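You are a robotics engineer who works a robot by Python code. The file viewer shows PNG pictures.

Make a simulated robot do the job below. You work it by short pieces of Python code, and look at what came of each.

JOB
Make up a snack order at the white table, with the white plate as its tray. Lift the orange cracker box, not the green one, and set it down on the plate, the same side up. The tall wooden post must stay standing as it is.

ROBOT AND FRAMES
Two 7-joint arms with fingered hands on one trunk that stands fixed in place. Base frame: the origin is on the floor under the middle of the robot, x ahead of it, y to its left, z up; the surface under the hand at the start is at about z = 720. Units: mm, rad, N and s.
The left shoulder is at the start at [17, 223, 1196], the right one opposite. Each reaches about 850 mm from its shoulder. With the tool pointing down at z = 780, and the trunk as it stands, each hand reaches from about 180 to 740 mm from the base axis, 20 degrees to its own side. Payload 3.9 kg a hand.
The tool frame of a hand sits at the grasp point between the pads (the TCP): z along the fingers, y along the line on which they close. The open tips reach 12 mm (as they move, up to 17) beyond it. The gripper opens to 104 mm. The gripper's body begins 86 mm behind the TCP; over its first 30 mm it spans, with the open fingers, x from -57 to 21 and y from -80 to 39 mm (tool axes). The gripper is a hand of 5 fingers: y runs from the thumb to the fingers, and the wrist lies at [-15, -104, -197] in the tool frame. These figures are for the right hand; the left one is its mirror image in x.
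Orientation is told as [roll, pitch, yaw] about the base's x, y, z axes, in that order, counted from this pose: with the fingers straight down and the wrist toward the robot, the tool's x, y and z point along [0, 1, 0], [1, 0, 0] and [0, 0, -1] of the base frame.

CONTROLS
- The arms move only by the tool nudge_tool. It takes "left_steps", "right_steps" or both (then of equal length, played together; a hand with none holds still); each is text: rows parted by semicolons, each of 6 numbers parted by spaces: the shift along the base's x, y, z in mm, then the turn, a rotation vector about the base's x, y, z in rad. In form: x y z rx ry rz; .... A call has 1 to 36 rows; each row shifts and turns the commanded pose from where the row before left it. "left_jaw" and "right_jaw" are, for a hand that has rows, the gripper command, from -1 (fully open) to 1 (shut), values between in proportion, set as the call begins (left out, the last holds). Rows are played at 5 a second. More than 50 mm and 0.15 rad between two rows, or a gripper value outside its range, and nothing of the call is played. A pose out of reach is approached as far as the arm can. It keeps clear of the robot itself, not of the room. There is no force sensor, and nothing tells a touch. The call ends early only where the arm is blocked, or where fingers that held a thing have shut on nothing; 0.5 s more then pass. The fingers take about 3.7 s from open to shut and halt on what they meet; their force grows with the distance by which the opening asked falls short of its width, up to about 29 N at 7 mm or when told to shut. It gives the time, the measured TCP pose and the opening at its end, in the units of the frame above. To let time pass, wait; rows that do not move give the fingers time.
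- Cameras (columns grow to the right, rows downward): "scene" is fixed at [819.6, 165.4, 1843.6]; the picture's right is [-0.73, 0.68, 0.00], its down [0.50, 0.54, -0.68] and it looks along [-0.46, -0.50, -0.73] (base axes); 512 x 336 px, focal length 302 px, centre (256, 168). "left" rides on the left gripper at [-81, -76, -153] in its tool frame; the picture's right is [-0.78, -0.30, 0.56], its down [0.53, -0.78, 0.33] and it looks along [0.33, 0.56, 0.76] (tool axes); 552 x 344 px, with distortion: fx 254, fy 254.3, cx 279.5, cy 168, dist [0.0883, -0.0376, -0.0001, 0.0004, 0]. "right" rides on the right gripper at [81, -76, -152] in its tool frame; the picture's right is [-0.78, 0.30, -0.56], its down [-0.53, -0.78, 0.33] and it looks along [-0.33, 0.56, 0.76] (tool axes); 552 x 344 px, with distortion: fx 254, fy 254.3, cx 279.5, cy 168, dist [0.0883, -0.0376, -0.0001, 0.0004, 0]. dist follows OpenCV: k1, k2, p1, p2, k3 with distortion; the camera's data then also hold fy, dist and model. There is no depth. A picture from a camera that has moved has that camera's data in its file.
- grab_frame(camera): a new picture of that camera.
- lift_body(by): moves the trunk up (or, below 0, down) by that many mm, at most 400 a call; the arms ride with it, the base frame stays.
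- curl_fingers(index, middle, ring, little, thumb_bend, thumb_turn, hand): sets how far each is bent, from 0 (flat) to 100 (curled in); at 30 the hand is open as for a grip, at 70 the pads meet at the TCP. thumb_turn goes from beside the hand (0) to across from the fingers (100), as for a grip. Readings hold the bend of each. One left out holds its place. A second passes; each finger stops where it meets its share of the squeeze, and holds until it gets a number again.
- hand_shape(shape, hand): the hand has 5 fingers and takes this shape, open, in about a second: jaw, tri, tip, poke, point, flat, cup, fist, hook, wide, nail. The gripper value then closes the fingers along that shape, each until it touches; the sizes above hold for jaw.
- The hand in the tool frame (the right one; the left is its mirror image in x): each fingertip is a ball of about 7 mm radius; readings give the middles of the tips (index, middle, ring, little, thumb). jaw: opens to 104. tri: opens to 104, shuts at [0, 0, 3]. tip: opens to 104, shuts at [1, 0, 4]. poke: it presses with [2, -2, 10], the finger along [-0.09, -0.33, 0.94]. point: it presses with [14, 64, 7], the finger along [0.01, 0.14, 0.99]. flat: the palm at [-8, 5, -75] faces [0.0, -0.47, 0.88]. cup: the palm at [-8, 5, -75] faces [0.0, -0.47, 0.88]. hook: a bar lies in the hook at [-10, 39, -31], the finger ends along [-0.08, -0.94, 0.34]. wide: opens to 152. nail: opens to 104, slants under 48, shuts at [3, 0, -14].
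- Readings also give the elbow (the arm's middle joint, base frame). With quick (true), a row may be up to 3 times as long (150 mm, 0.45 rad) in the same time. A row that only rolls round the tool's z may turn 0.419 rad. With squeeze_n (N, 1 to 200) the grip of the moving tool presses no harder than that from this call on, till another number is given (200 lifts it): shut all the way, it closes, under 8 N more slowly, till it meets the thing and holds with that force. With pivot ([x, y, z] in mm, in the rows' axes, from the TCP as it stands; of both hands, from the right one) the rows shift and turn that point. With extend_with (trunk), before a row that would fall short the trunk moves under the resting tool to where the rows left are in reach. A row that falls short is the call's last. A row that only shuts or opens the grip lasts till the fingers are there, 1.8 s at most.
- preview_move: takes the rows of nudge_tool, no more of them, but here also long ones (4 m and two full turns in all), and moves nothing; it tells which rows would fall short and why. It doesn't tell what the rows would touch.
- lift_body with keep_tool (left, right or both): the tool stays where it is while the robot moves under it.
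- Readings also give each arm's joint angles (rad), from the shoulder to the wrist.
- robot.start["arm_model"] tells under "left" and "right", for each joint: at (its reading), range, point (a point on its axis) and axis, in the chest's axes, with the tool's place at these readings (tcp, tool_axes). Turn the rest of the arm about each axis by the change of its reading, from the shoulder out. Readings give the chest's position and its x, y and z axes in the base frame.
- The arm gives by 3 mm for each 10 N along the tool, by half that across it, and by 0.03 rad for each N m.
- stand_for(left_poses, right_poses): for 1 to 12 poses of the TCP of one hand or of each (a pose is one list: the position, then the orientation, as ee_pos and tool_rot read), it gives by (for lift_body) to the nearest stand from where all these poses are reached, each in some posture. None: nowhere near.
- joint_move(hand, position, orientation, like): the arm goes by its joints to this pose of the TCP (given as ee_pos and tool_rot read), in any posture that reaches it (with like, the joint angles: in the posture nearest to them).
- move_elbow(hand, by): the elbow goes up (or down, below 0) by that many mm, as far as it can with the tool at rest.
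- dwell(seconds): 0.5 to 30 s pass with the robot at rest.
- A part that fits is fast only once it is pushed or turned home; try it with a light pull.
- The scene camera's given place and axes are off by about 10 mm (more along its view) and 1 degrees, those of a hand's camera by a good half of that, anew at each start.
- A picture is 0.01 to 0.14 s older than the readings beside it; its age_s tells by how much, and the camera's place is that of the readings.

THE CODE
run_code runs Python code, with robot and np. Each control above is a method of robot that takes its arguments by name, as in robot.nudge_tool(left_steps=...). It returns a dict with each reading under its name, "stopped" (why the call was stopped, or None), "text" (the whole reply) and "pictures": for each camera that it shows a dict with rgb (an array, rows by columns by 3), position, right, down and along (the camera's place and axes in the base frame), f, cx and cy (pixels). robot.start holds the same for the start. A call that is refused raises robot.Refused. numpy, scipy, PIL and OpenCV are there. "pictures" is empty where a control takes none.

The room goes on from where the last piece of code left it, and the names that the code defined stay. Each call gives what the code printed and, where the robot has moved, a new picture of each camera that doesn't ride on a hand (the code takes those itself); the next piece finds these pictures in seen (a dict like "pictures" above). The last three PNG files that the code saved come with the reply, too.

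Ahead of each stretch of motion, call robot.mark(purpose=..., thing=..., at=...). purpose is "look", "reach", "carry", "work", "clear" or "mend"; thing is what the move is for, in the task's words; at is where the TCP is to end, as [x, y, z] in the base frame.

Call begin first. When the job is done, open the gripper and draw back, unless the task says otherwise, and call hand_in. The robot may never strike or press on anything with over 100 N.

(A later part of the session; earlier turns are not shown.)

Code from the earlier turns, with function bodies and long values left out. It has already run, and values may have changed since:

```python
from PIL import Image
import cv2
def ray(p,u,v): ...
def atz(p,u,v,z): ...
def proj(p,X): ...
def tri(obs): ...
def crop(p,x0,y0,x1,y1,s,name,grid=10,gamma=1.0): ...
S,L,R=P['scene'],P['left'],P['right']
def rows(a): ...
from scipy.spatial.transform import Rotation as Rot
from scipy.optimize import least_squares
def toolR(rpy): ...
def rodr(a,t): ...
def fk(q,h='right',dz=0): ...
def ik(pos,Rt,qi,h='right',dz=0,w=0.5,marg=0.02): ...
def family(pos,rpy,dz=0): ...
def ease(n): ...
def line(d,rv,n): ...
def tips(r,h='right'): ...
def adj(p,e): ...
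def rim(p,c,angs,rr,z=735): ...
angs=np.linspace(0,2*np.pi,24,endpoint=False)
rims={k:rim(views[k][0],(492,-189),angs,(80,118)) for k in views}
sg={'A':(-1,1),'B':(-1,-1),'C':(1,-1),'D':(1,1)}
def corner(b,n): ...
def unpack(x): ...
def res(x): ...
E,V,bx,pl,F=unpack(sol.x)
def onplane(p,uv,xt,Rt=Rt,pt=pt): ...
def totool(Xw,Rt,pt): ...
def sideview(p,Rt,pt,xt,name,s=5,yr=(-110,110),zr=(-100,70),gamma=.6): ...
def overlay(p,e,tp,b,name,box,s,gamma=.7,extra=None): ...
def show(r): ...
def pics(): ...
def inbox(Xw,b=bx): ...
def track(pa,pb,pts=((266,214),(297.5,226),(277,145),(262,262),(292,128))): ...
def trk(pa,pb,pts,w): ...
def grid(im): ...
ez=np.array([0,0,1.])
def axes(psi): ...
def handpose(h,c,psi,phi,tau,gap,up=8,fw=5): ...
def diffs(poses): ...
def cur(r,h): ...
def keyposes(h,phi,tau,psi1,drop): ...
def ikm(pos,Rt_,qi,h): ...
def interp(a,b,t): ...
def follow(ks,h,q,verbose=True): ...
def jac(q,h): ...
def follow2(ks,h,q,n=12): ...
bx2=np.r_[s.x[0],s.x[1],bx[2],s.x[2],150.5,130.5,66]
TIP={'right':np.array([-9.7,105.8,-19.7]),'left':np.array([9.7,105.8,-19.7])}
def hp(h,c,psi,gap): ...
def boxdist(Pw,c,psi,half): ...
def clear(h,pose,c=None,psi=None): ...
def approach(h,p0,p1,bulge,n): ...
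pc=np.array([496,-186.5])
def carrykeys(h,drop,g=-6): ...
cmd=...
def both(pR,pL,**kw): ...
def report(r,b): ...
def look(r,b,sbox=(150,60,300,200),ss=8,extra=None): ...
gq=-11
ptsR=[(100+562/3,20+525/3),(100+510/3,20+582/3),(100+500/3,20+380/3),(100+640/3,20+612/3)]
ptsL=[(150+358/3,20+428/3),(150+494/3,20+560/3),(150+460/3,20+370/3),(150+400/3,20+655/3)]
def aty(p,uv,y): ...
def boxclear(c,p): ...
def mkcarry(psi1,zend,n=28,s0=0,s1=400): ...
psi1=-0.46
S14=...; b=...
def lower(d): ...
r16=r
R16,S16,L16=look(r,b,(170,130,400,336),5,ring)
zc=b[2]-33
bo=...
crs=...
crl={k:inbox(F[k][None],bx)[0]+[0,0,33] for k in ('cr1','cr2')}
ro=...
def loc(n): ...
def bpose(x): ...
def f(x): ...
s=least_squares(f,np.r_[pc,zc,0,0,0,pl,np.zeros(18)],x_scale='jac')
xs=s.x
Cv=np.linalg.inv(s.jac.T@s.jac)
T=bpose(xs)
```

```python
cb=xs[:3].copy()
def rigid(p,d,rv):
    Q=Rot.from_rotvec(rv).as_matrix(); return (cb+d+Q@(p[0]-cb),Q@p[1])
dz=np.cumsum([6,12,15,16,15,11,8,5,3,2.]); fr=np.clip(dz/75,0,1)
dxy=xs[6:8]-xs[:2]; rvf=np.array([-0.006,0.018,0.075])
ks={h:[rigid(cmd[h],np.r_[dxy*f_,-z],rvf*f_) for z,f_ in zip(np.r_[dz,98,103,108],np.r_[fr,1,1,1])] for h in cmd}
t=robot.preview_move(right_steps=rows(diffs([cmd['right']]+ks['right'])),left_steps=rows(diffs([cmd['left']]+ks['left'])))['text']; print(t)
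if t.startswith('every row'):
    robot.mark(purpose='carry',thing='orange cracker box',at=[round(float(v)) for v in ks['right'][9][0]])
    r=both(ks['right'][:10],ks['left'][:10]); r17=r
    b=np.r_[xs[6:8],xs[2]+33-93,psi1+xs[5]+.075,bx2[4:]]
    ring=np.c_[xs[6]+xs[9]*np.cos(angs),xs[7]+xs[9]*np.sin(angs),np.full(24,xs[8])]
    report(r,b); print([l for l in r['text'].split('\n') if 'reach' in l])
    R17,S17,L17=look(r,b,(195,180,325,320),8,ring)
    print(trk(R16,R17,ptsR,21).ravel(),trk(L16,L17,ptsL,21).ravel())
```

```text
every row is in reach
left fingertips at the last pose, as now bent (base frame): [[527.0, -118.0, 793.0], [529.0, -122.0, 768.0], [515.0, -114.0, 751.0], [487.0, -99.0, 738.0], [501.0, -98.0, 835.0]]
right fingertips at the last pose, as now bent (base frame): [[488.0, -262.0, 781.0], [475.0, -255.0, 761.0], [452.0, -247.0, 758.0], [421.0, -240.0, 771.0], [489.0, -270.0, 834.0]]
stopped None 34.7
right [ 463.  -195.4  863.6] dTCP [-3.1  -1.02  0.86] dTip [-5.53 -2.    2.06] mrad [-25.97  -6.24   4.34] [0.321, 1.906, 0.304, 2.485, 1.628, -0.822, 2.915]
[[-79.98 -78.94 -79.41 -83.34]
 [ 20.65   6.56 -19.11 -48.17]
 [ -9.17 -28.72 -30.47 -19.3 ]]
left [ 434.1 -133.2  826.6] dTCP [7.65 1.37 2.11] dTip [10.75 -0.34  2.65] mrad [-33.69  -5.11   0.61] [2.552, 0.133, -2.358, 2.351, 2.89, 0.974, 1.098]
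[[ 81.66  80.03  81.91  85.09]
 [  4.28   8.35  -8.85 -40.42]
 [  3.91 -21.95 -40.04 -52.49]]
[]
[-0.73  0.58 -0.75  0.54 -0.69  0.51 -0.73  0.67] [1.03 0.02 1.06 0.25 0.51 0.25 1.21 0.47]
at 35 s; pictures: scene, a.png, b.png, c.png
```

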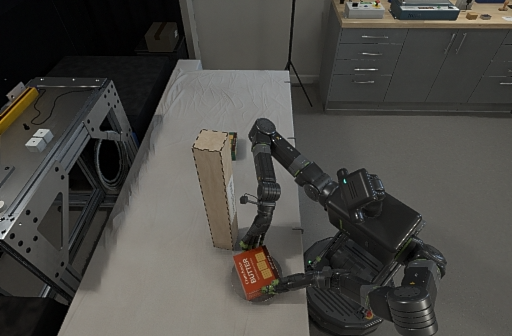

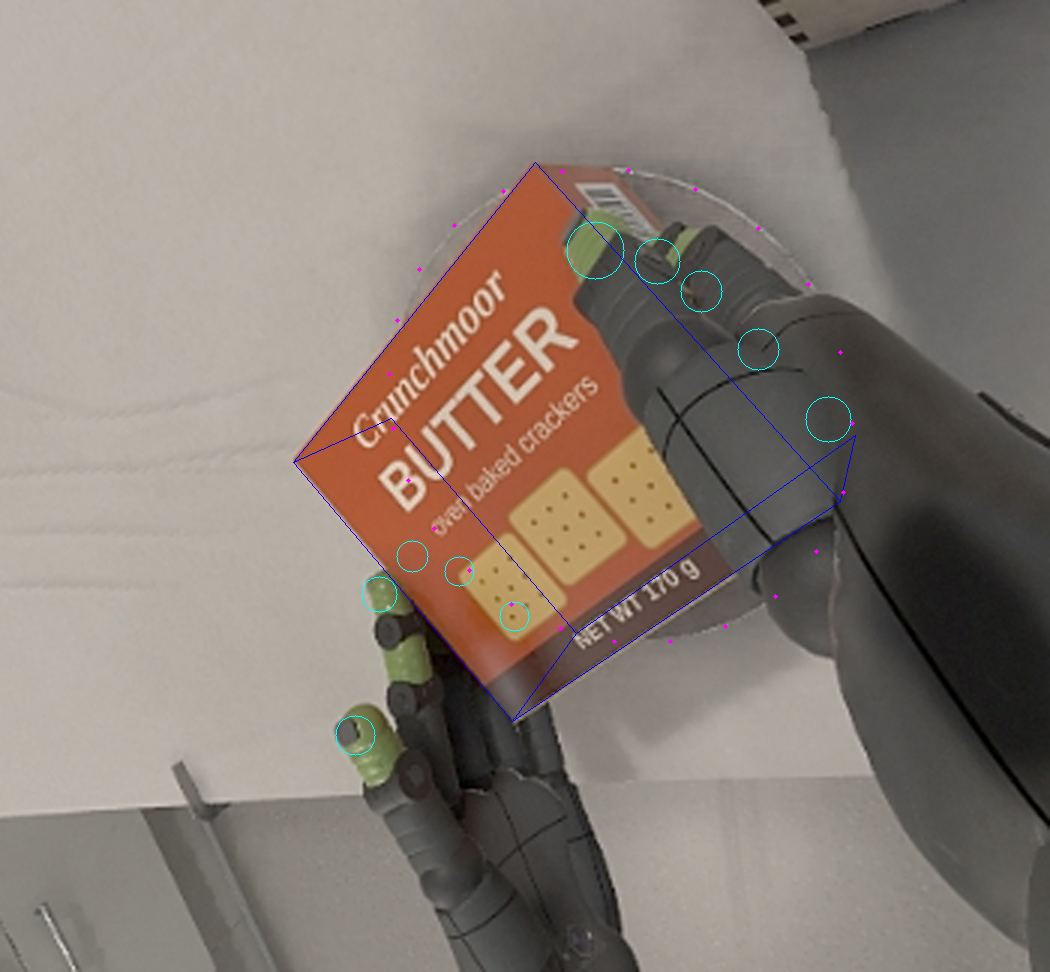

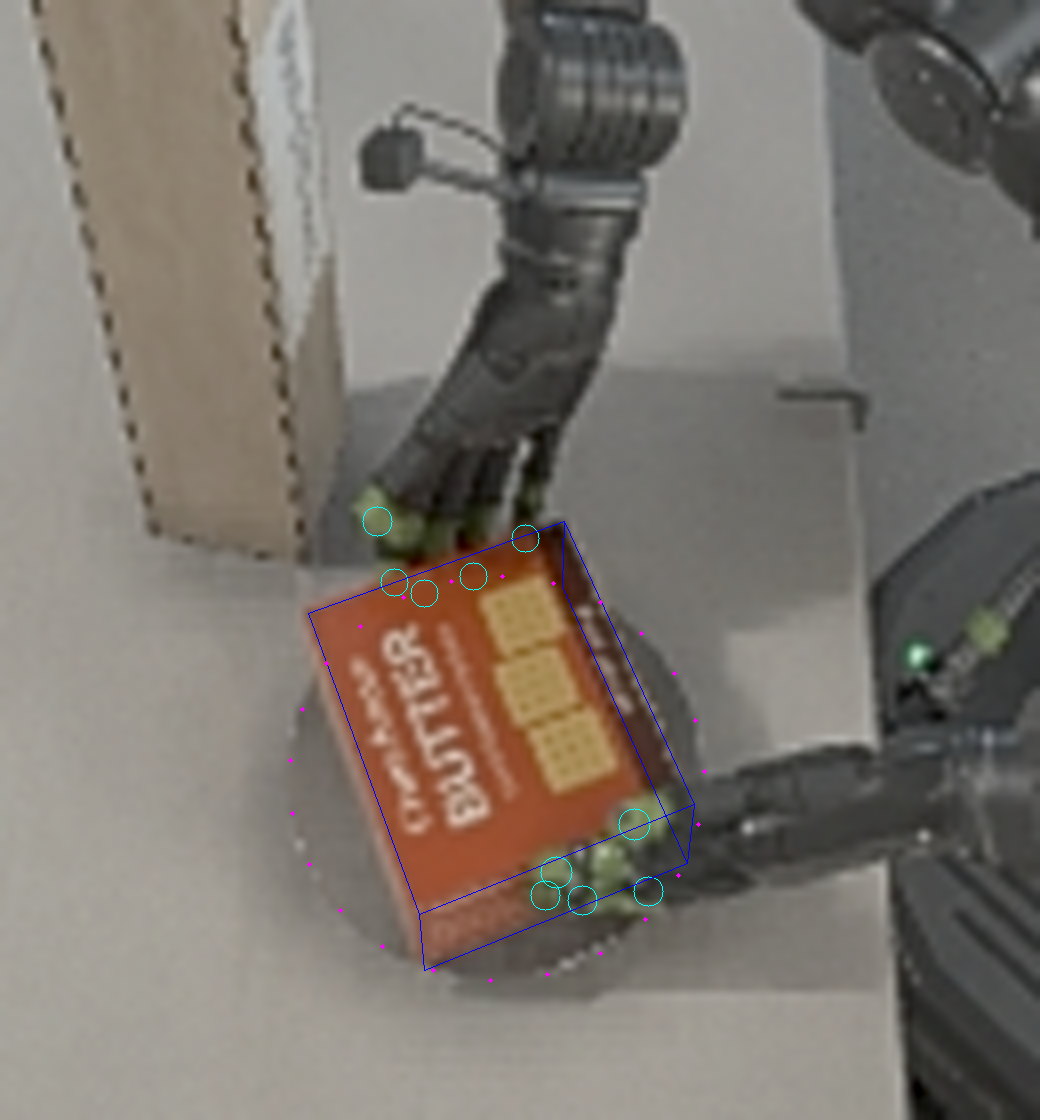

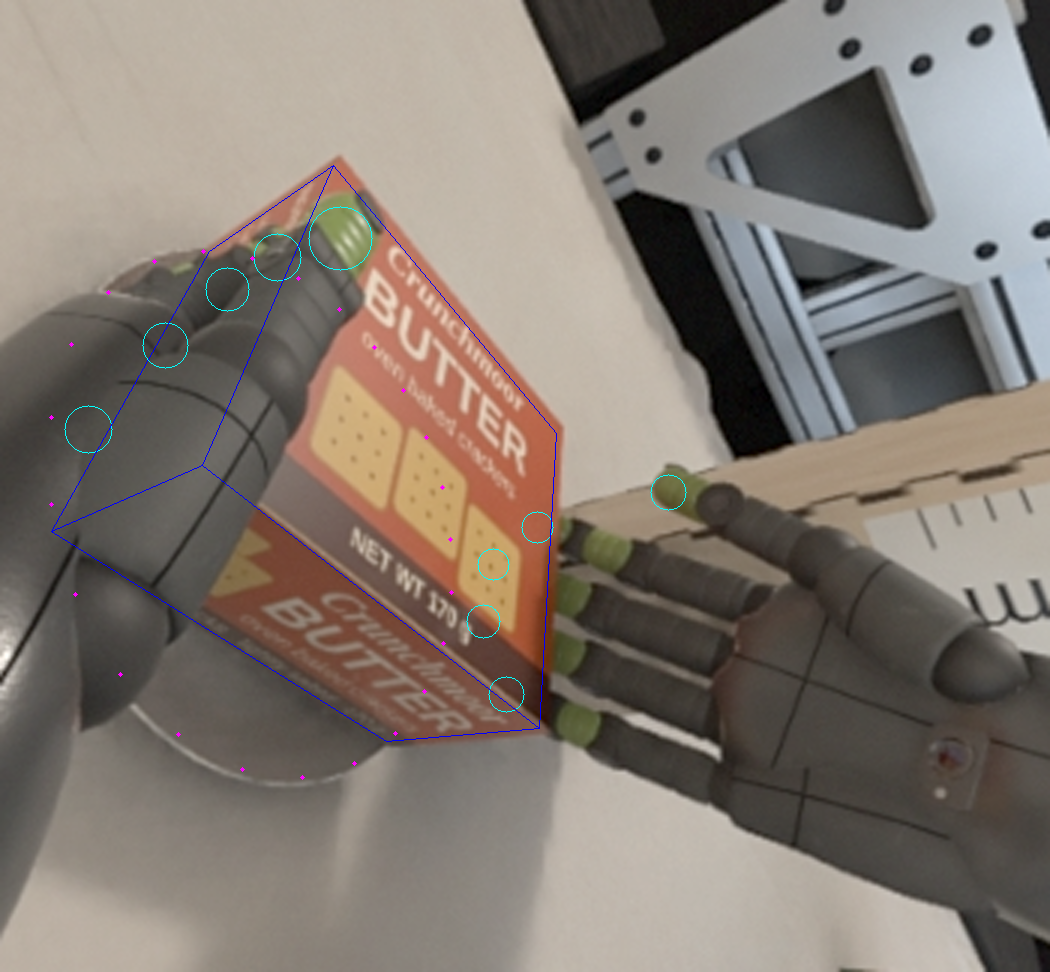

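```python
exf,eyf=axes(b[3]); cf=np.r_[b[:2],b[2]-33+1]
def relR(ang,d):
    p,Rm=cmd['right']; w=p+Rm@np.array([-15,-104,-197.])
    ax=np.cross(p+Rm@TIP['right']-w,-exf); ax/=np.linalg.norm(ax)
    Q=Rot.from_rotvec(ax*ang).as_matrix(); return (w+Q@(p-w)+d,Q@Rm)
def relL(o,z,bk=0): p,Rm=cmd['left']; return (p+exf*o+ez*z-eyf*bk,Rm)
sq=[(3,-1),(7,-1.5),(12,-1.5),(18,0),(25,5),(31,20),(36,42),(39,68),(41,93),(42,112),(42,122)]
aR=[relR(o/275,ez*z+np.array([-.12,0.05,0])*max(z,0)) for o,z in sq]
aL=[relL(o+max(z,0)*.45,z*.7,-max(z,0)*.05) for o,z in sq]
print(np.array([clear('right',p,cf,b[3])+clear('left',q,cf,b[3]) for p,q in zip(aR,aL)]).T)
print(robot.preview_move(right_steps=rows(diffs([cmd['right']]+aR)),left_steps=rows(diffs([cmd['left']]+aL)))['text'])
for h,a in (('right',aR),('left',aL)): print(follow([cmd[h]]+a[1::3],h,np.array(r17[h+'_joint angles'])))
```

```text
[[ -7.5   -3.73   1.01   6.74  13.26  18.8   23.45  34.42  53.41  69.86  78.79]
 [ 22.43  21.9   21.23  20.43  20.05  20.91  22.67  25.15  27.64  29.61  30.71]
 [-10.17  -6.17  -1.17   4.83  14.08  26.83  41.94  57.42  73.81  86.04  92.28]
 [212.6  216.54 221.46 227.36 236.44 248.91 263.49 277.88 290.87 300.24 304.66]]
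every row is in reach
left fingertips at the last pose, as now bent (base frame): [[568.0, -31.0, 893.0], [571.0, -34.0, 869.0], [556.0, -26.0, 850.0], [528.0, -11.0, 838.0], [542.0, -10.0, 935.0]]
right fingertips at the last pose, as now bent (base frame): [[464.0, -294.0, 908.0], [450.0, -289.0, 888.0], [427.0, -279.0, 886.0], [398.0, -268.0, 898.0], [468.0, -296.0, 961.0]]
[[   0.44    2.24    0.01    2.49    1.73   -0.44    2.85    0.06    0.02    4.    118.   -480.   1126.    327.   -299.   1002.  ]
 [   0.46    2.22    0.02    2.48    1.73   -0.53    2.86    0.05    0.03    4.    114.   -483.   1123.    327.   -299.   1008.  ]
 [   0.61    2.22    0.13    2.41    2.03   -0.76    2.7     0.02    0.11    4.     85.   -482.   1122.    319.   -296.   1071.  ]
 [   0.64    2.2     0.28    2.31    2.17   -0.96    2.65    0.01    0.21    4.     78.   -485.   1117.    312.   -293.   1125.  ]]
[[   2.54    0.15   -2.36    2.34    2.84    0.94    1.1     0.03    0.02    5.    390.    258.   1094.    343.     68.    863.  ]
 [   2.53    0.24   -2.37    2.35    2.8     0.88    1.08    0.03    0.06    5.    387.    288.   1091.    351.     87.    867.  ]
 [   2.66    0.44   -2.39    2.37    2.77    0.66    1.09    0.04    0.09    5.    348.    351.   1112.    369.    125.    911.  ]
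 [   2.79    0.55   -2.41    2.35    2.74    0.49    1.16    0.04    0.13    5.    312.    384.   1128.    382.    149.    949.  ]]
at 35 s; pictures: scene
```

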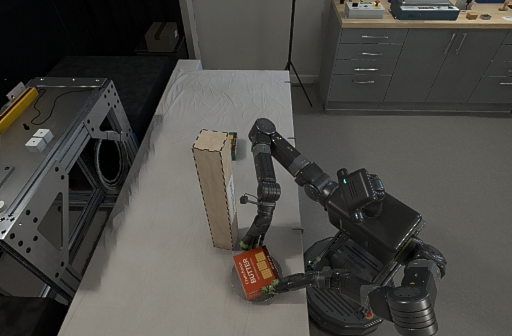

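```python
aR=[relR(min(o,30)/275,ez*z*(1.15 if z>0 else 1)+np.array([-.3,0.14,0])*max(z,0)) for o,z in sq]
cl=np.array([clear('right',p,cf,b[3]) for p in aR]).T; print(cl)
t=robot.preview_move(right_steps=rows(diffs([cmd['right']]+aR)),left_steps=rows(diffs([cmd['left']]+aL)))['text']; print(t)
if t.startswith('every row') and cl[1].min()>18 and cl[0,4:].min()>10:
    robot.mark(purpose='clear',thing='orange cracker box',at=[round(float(v)) for v in aR[-1][0]])
    r=both(aR,aL); r18=r; print(r['text'])
    R18,S18,L18=look(r,b,(180,110,330,320),5,ring)
    crop(R18,0,0,552,344,3,'a.png',grid=1000,gamma=.8); crop(L18,0,0,552,344,3,'c.png',grid=1000,gamma=.8)
    print(trk(S14,S18,[(193,148),(202,130),(220,151),(197,174),(213,244)],9).ravel())
```

```text
[[-7.5  -3.73  1.01  6.74 13.17 17.54 18.13 36.52 62.13 82.86 93.96]
 [22.43 21.9  21.23 20.43 20.94 24.6  30.94 38.43 45.64 51.11 53.99]]
every row is in reach
left fingertips at the last pose, as now bent (base frame): [[568.0, -31.0, 893.0], [571.0, -34.0, 869.0], [556.0, -26.0, 850.0], [528.0, -11.0, 838.0], [542.0, -10.0, 935.0]]
right fingertips at the last pose, as now bent (base frame): [[445.0, -272.0, 929.0], [432.0, -266.0, 909.0], [409.0, -257.0, 907.0], [379.0, -247.0, 919.0], [448.0, -275.0, 982.0]]
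time_s: 38.0
left_ee_pos: [472.5, -50.5, 911.3]
left_tool_rot: [-1.471, 0.33, -0.037]
left_width: 96.1
left_shape: flat
left_bend: [0.0, 0.0, 0.0, 1.0, 32.0, 0.0]
left_fingertips: [[-12.3, 95.7, -25.2], [11.1, 105.9, -20.2], [32.9, 97.9, -24.1], [55.2, 75.2, -36.3], [-40.8, 56.5, -46.6]]
left_joint angles: [2.766, 0.59, -2.379, 2.353, 2.775, 0.468, 1.1]
left_elbow: [307.6, 396.2, 1117.5]
right_ee_pos: [427.6, -195.2, 989.9]
right_tool_rot: [0.863, 0.931, -1.2]
right_width: 96.0
right_shape: flat
right_bend: [1.0, 1.0, 0.0, 0.0, 71.0, 0.0]
right_fingertips: [[12.1, 95.5, -24.3], [-10.7, 105.5, -19.0], [-32.7, 98.3, -24.4], [-54.3, 76.4, -36.2], [39.9, 55.8, -46.7]]
right_joint angles: [0.574, 2.063, 0.543, 2.316, 2.155, -1.124, 2.784]
right_elbow: [96.4, -506.3, 1086.4]
left joints allow a turn about the tool's z of: [6.283, -2.269]
right joints allow a turn about the tool's z of: [1.047, -0.524]
trunk travel left (down, up): [-69.0, 322.0]
chest position: [76.0, -1.4, 935.1]
chest axes: [[0.9333, 0.0004, -0.359], [0.0, 1.0, 0.001], [0.359, -0.0009, 0.9333]]
[-0.02  0.   -0.01 -0.02 -0.08 -0.02 -0.02  0.09 -0.    0.01]
at 38 s; pictures: scene, b.png, a.png, c.png
```

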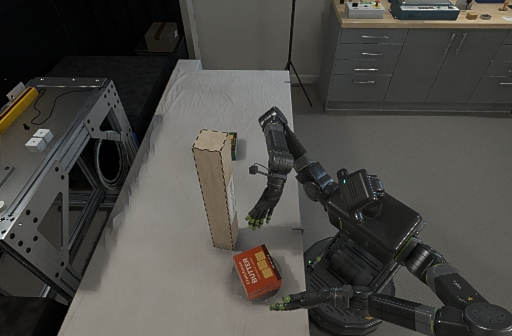

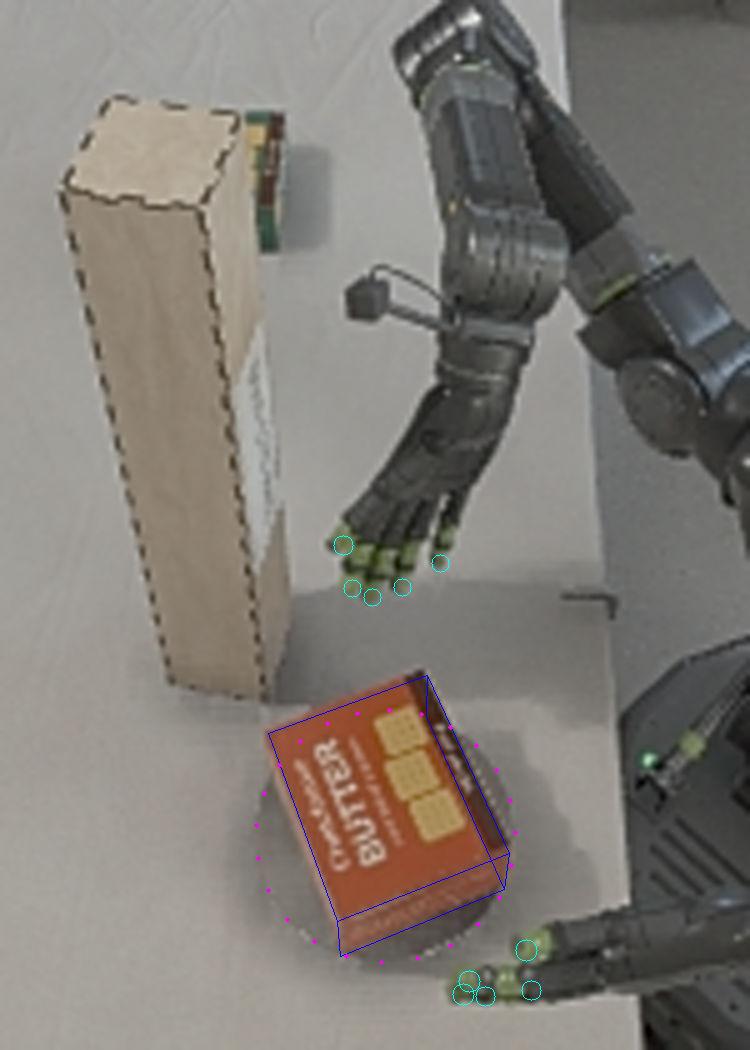

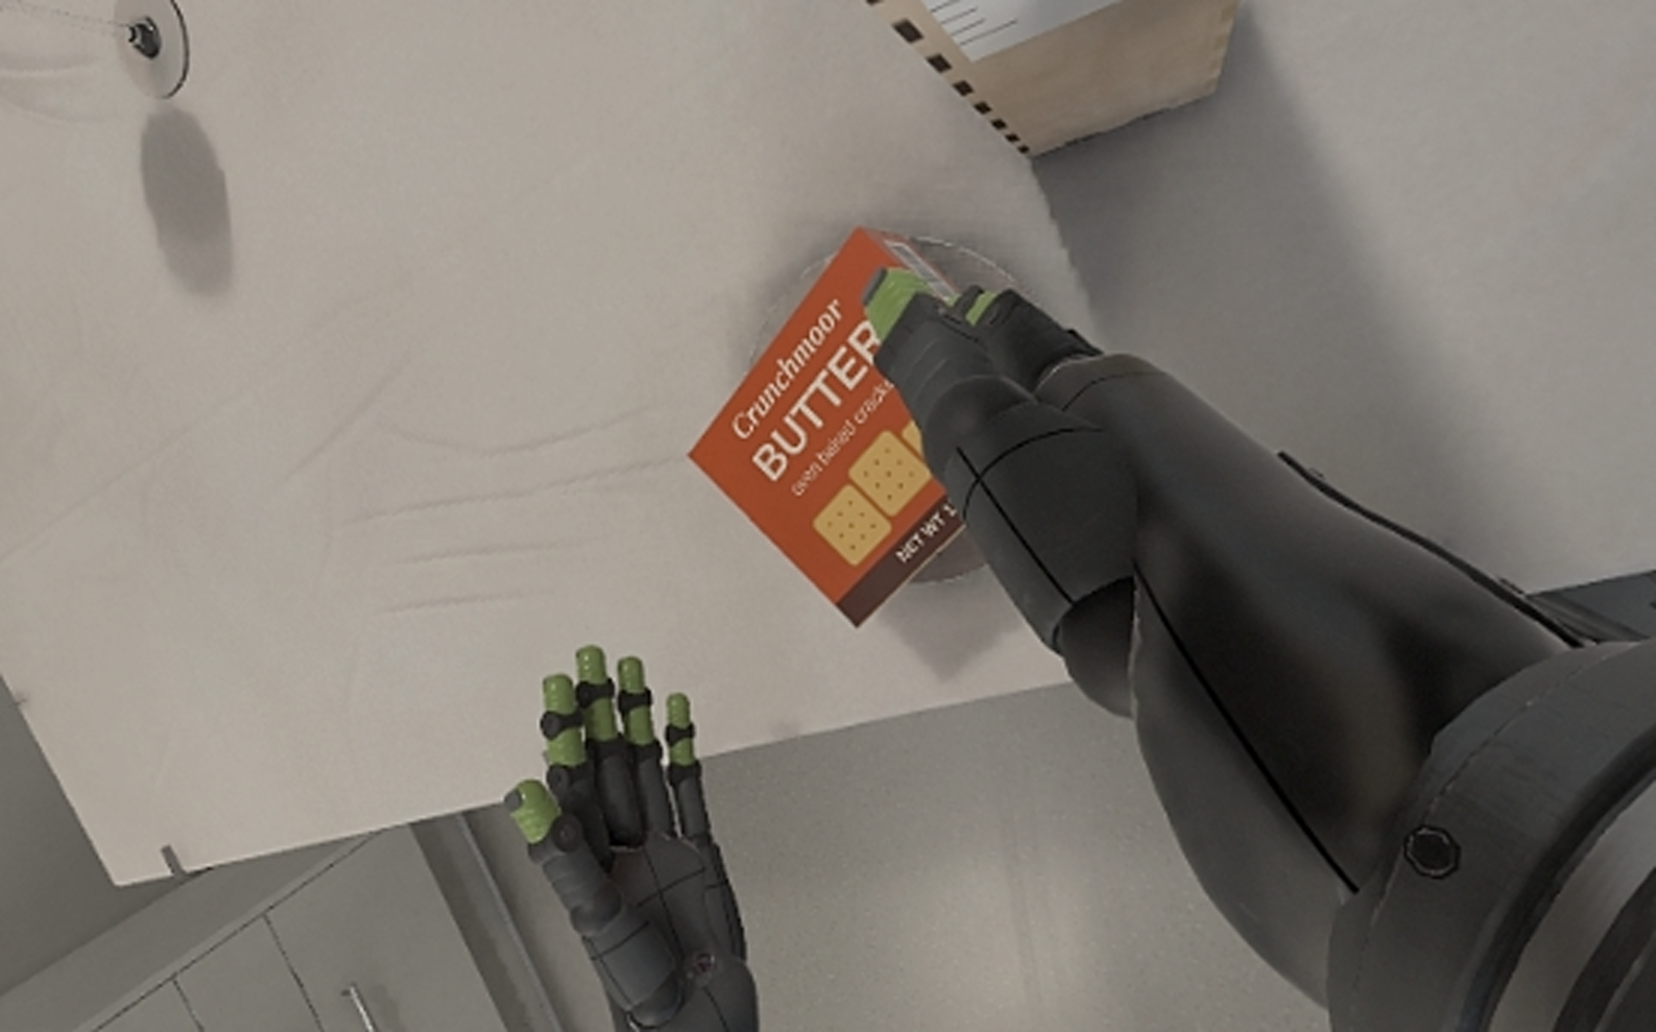

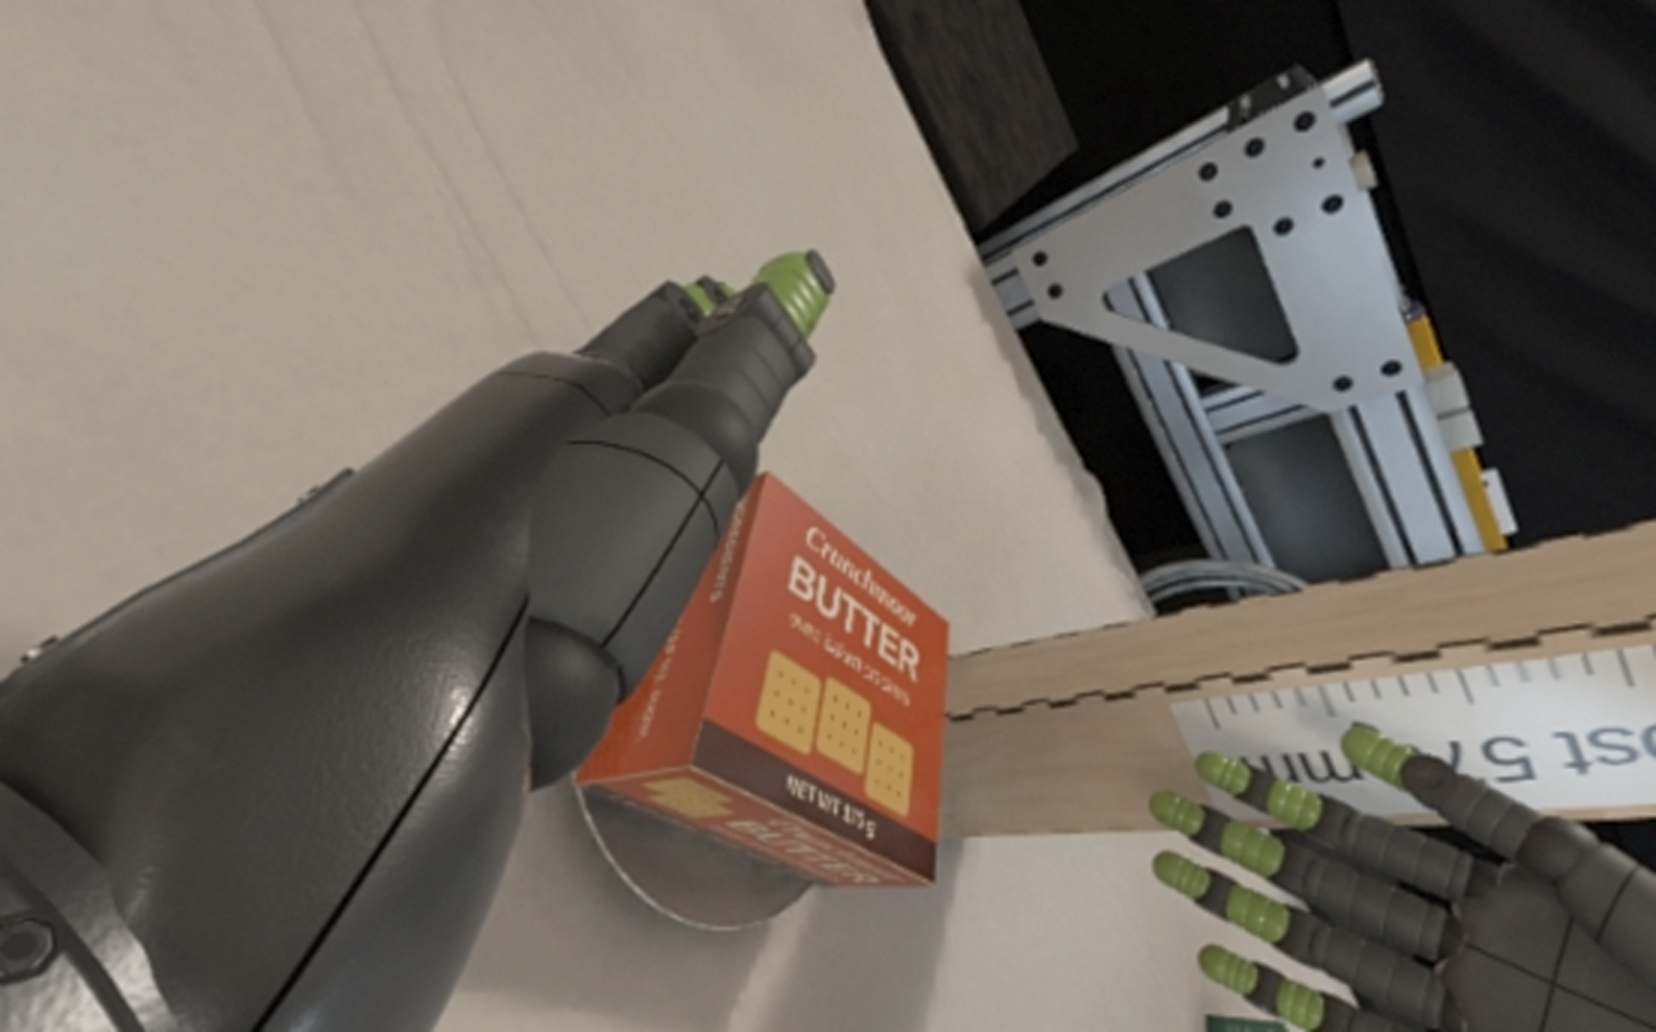

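```python
R19,S19=pics()
print('box since release',trk(S17,S19,[(262,266),(250,272)],11).ravel(),'at rest',trk(R18,R19,[(284,175),(262,145)],21).ravel())
print('post foot, green box vs start',trk(S,S19,[(213,244),(205,208),(197,174),(234,150)],7).ravel())
ims=[cv2.resize((255*(p['rgb'][120:320,180:310]/255.)**.7).astype(np.uint8),None,fx=5,fy=5,interpolation=cv2.INTER_CUBIC) for p in (S,S19)]
Image.fromarray(np.hstack(ims)).save('a.png')
```

```text
box since release [ 0.39 -0.72  0.61 -0.18] at rest [0. 0. 0. 0.]
post foot, green box vs start [ 0.03  0.01 -0.08  0.03 -0.11  0.1  -0.03  0.08]
at 38 s; pictures: a.png
```

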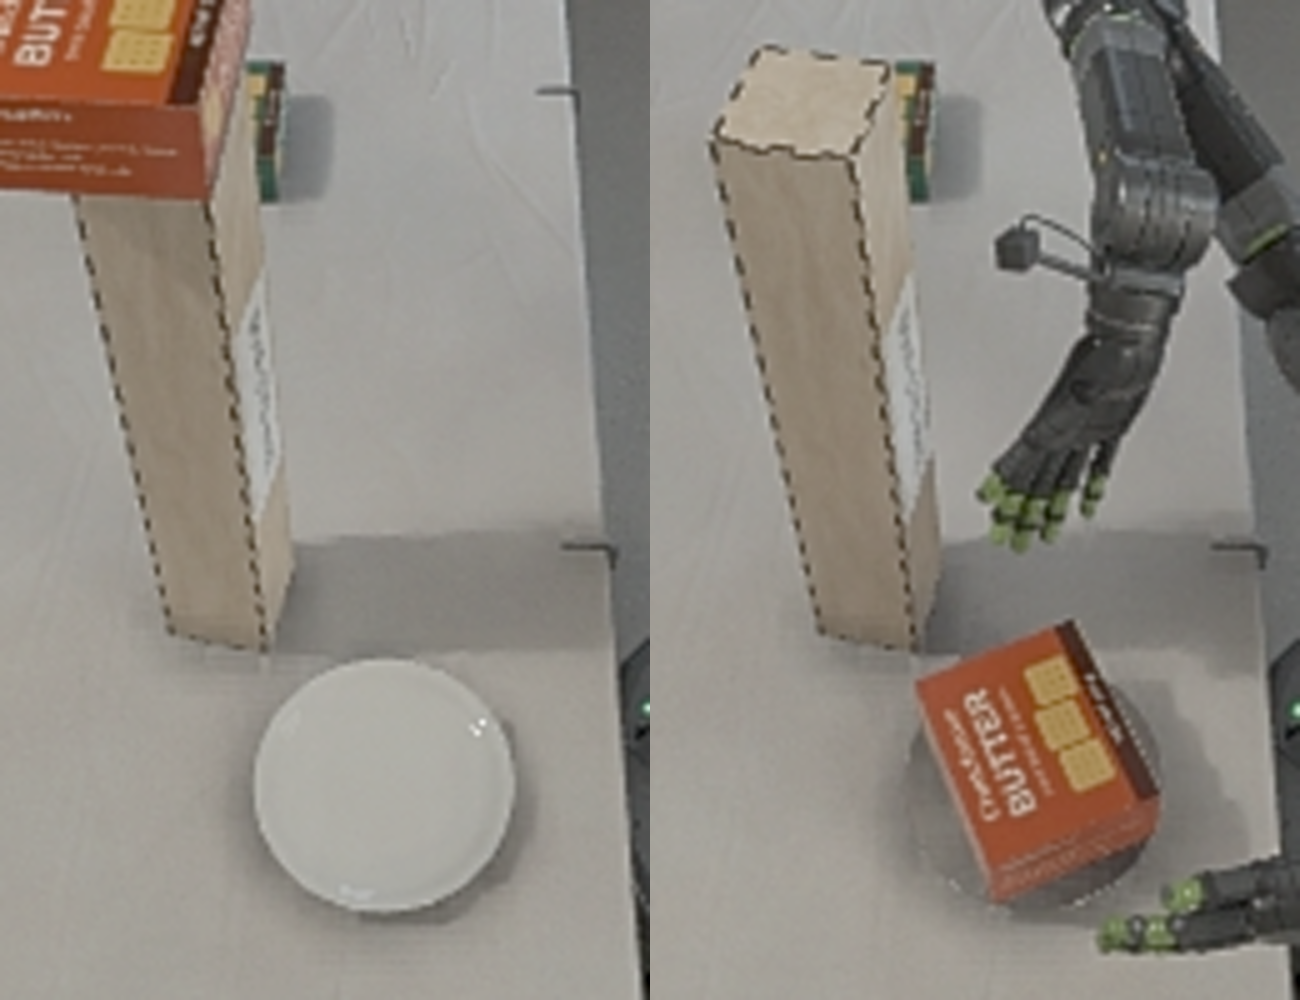

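Request:
hand_in()

```text
Handed in.
```

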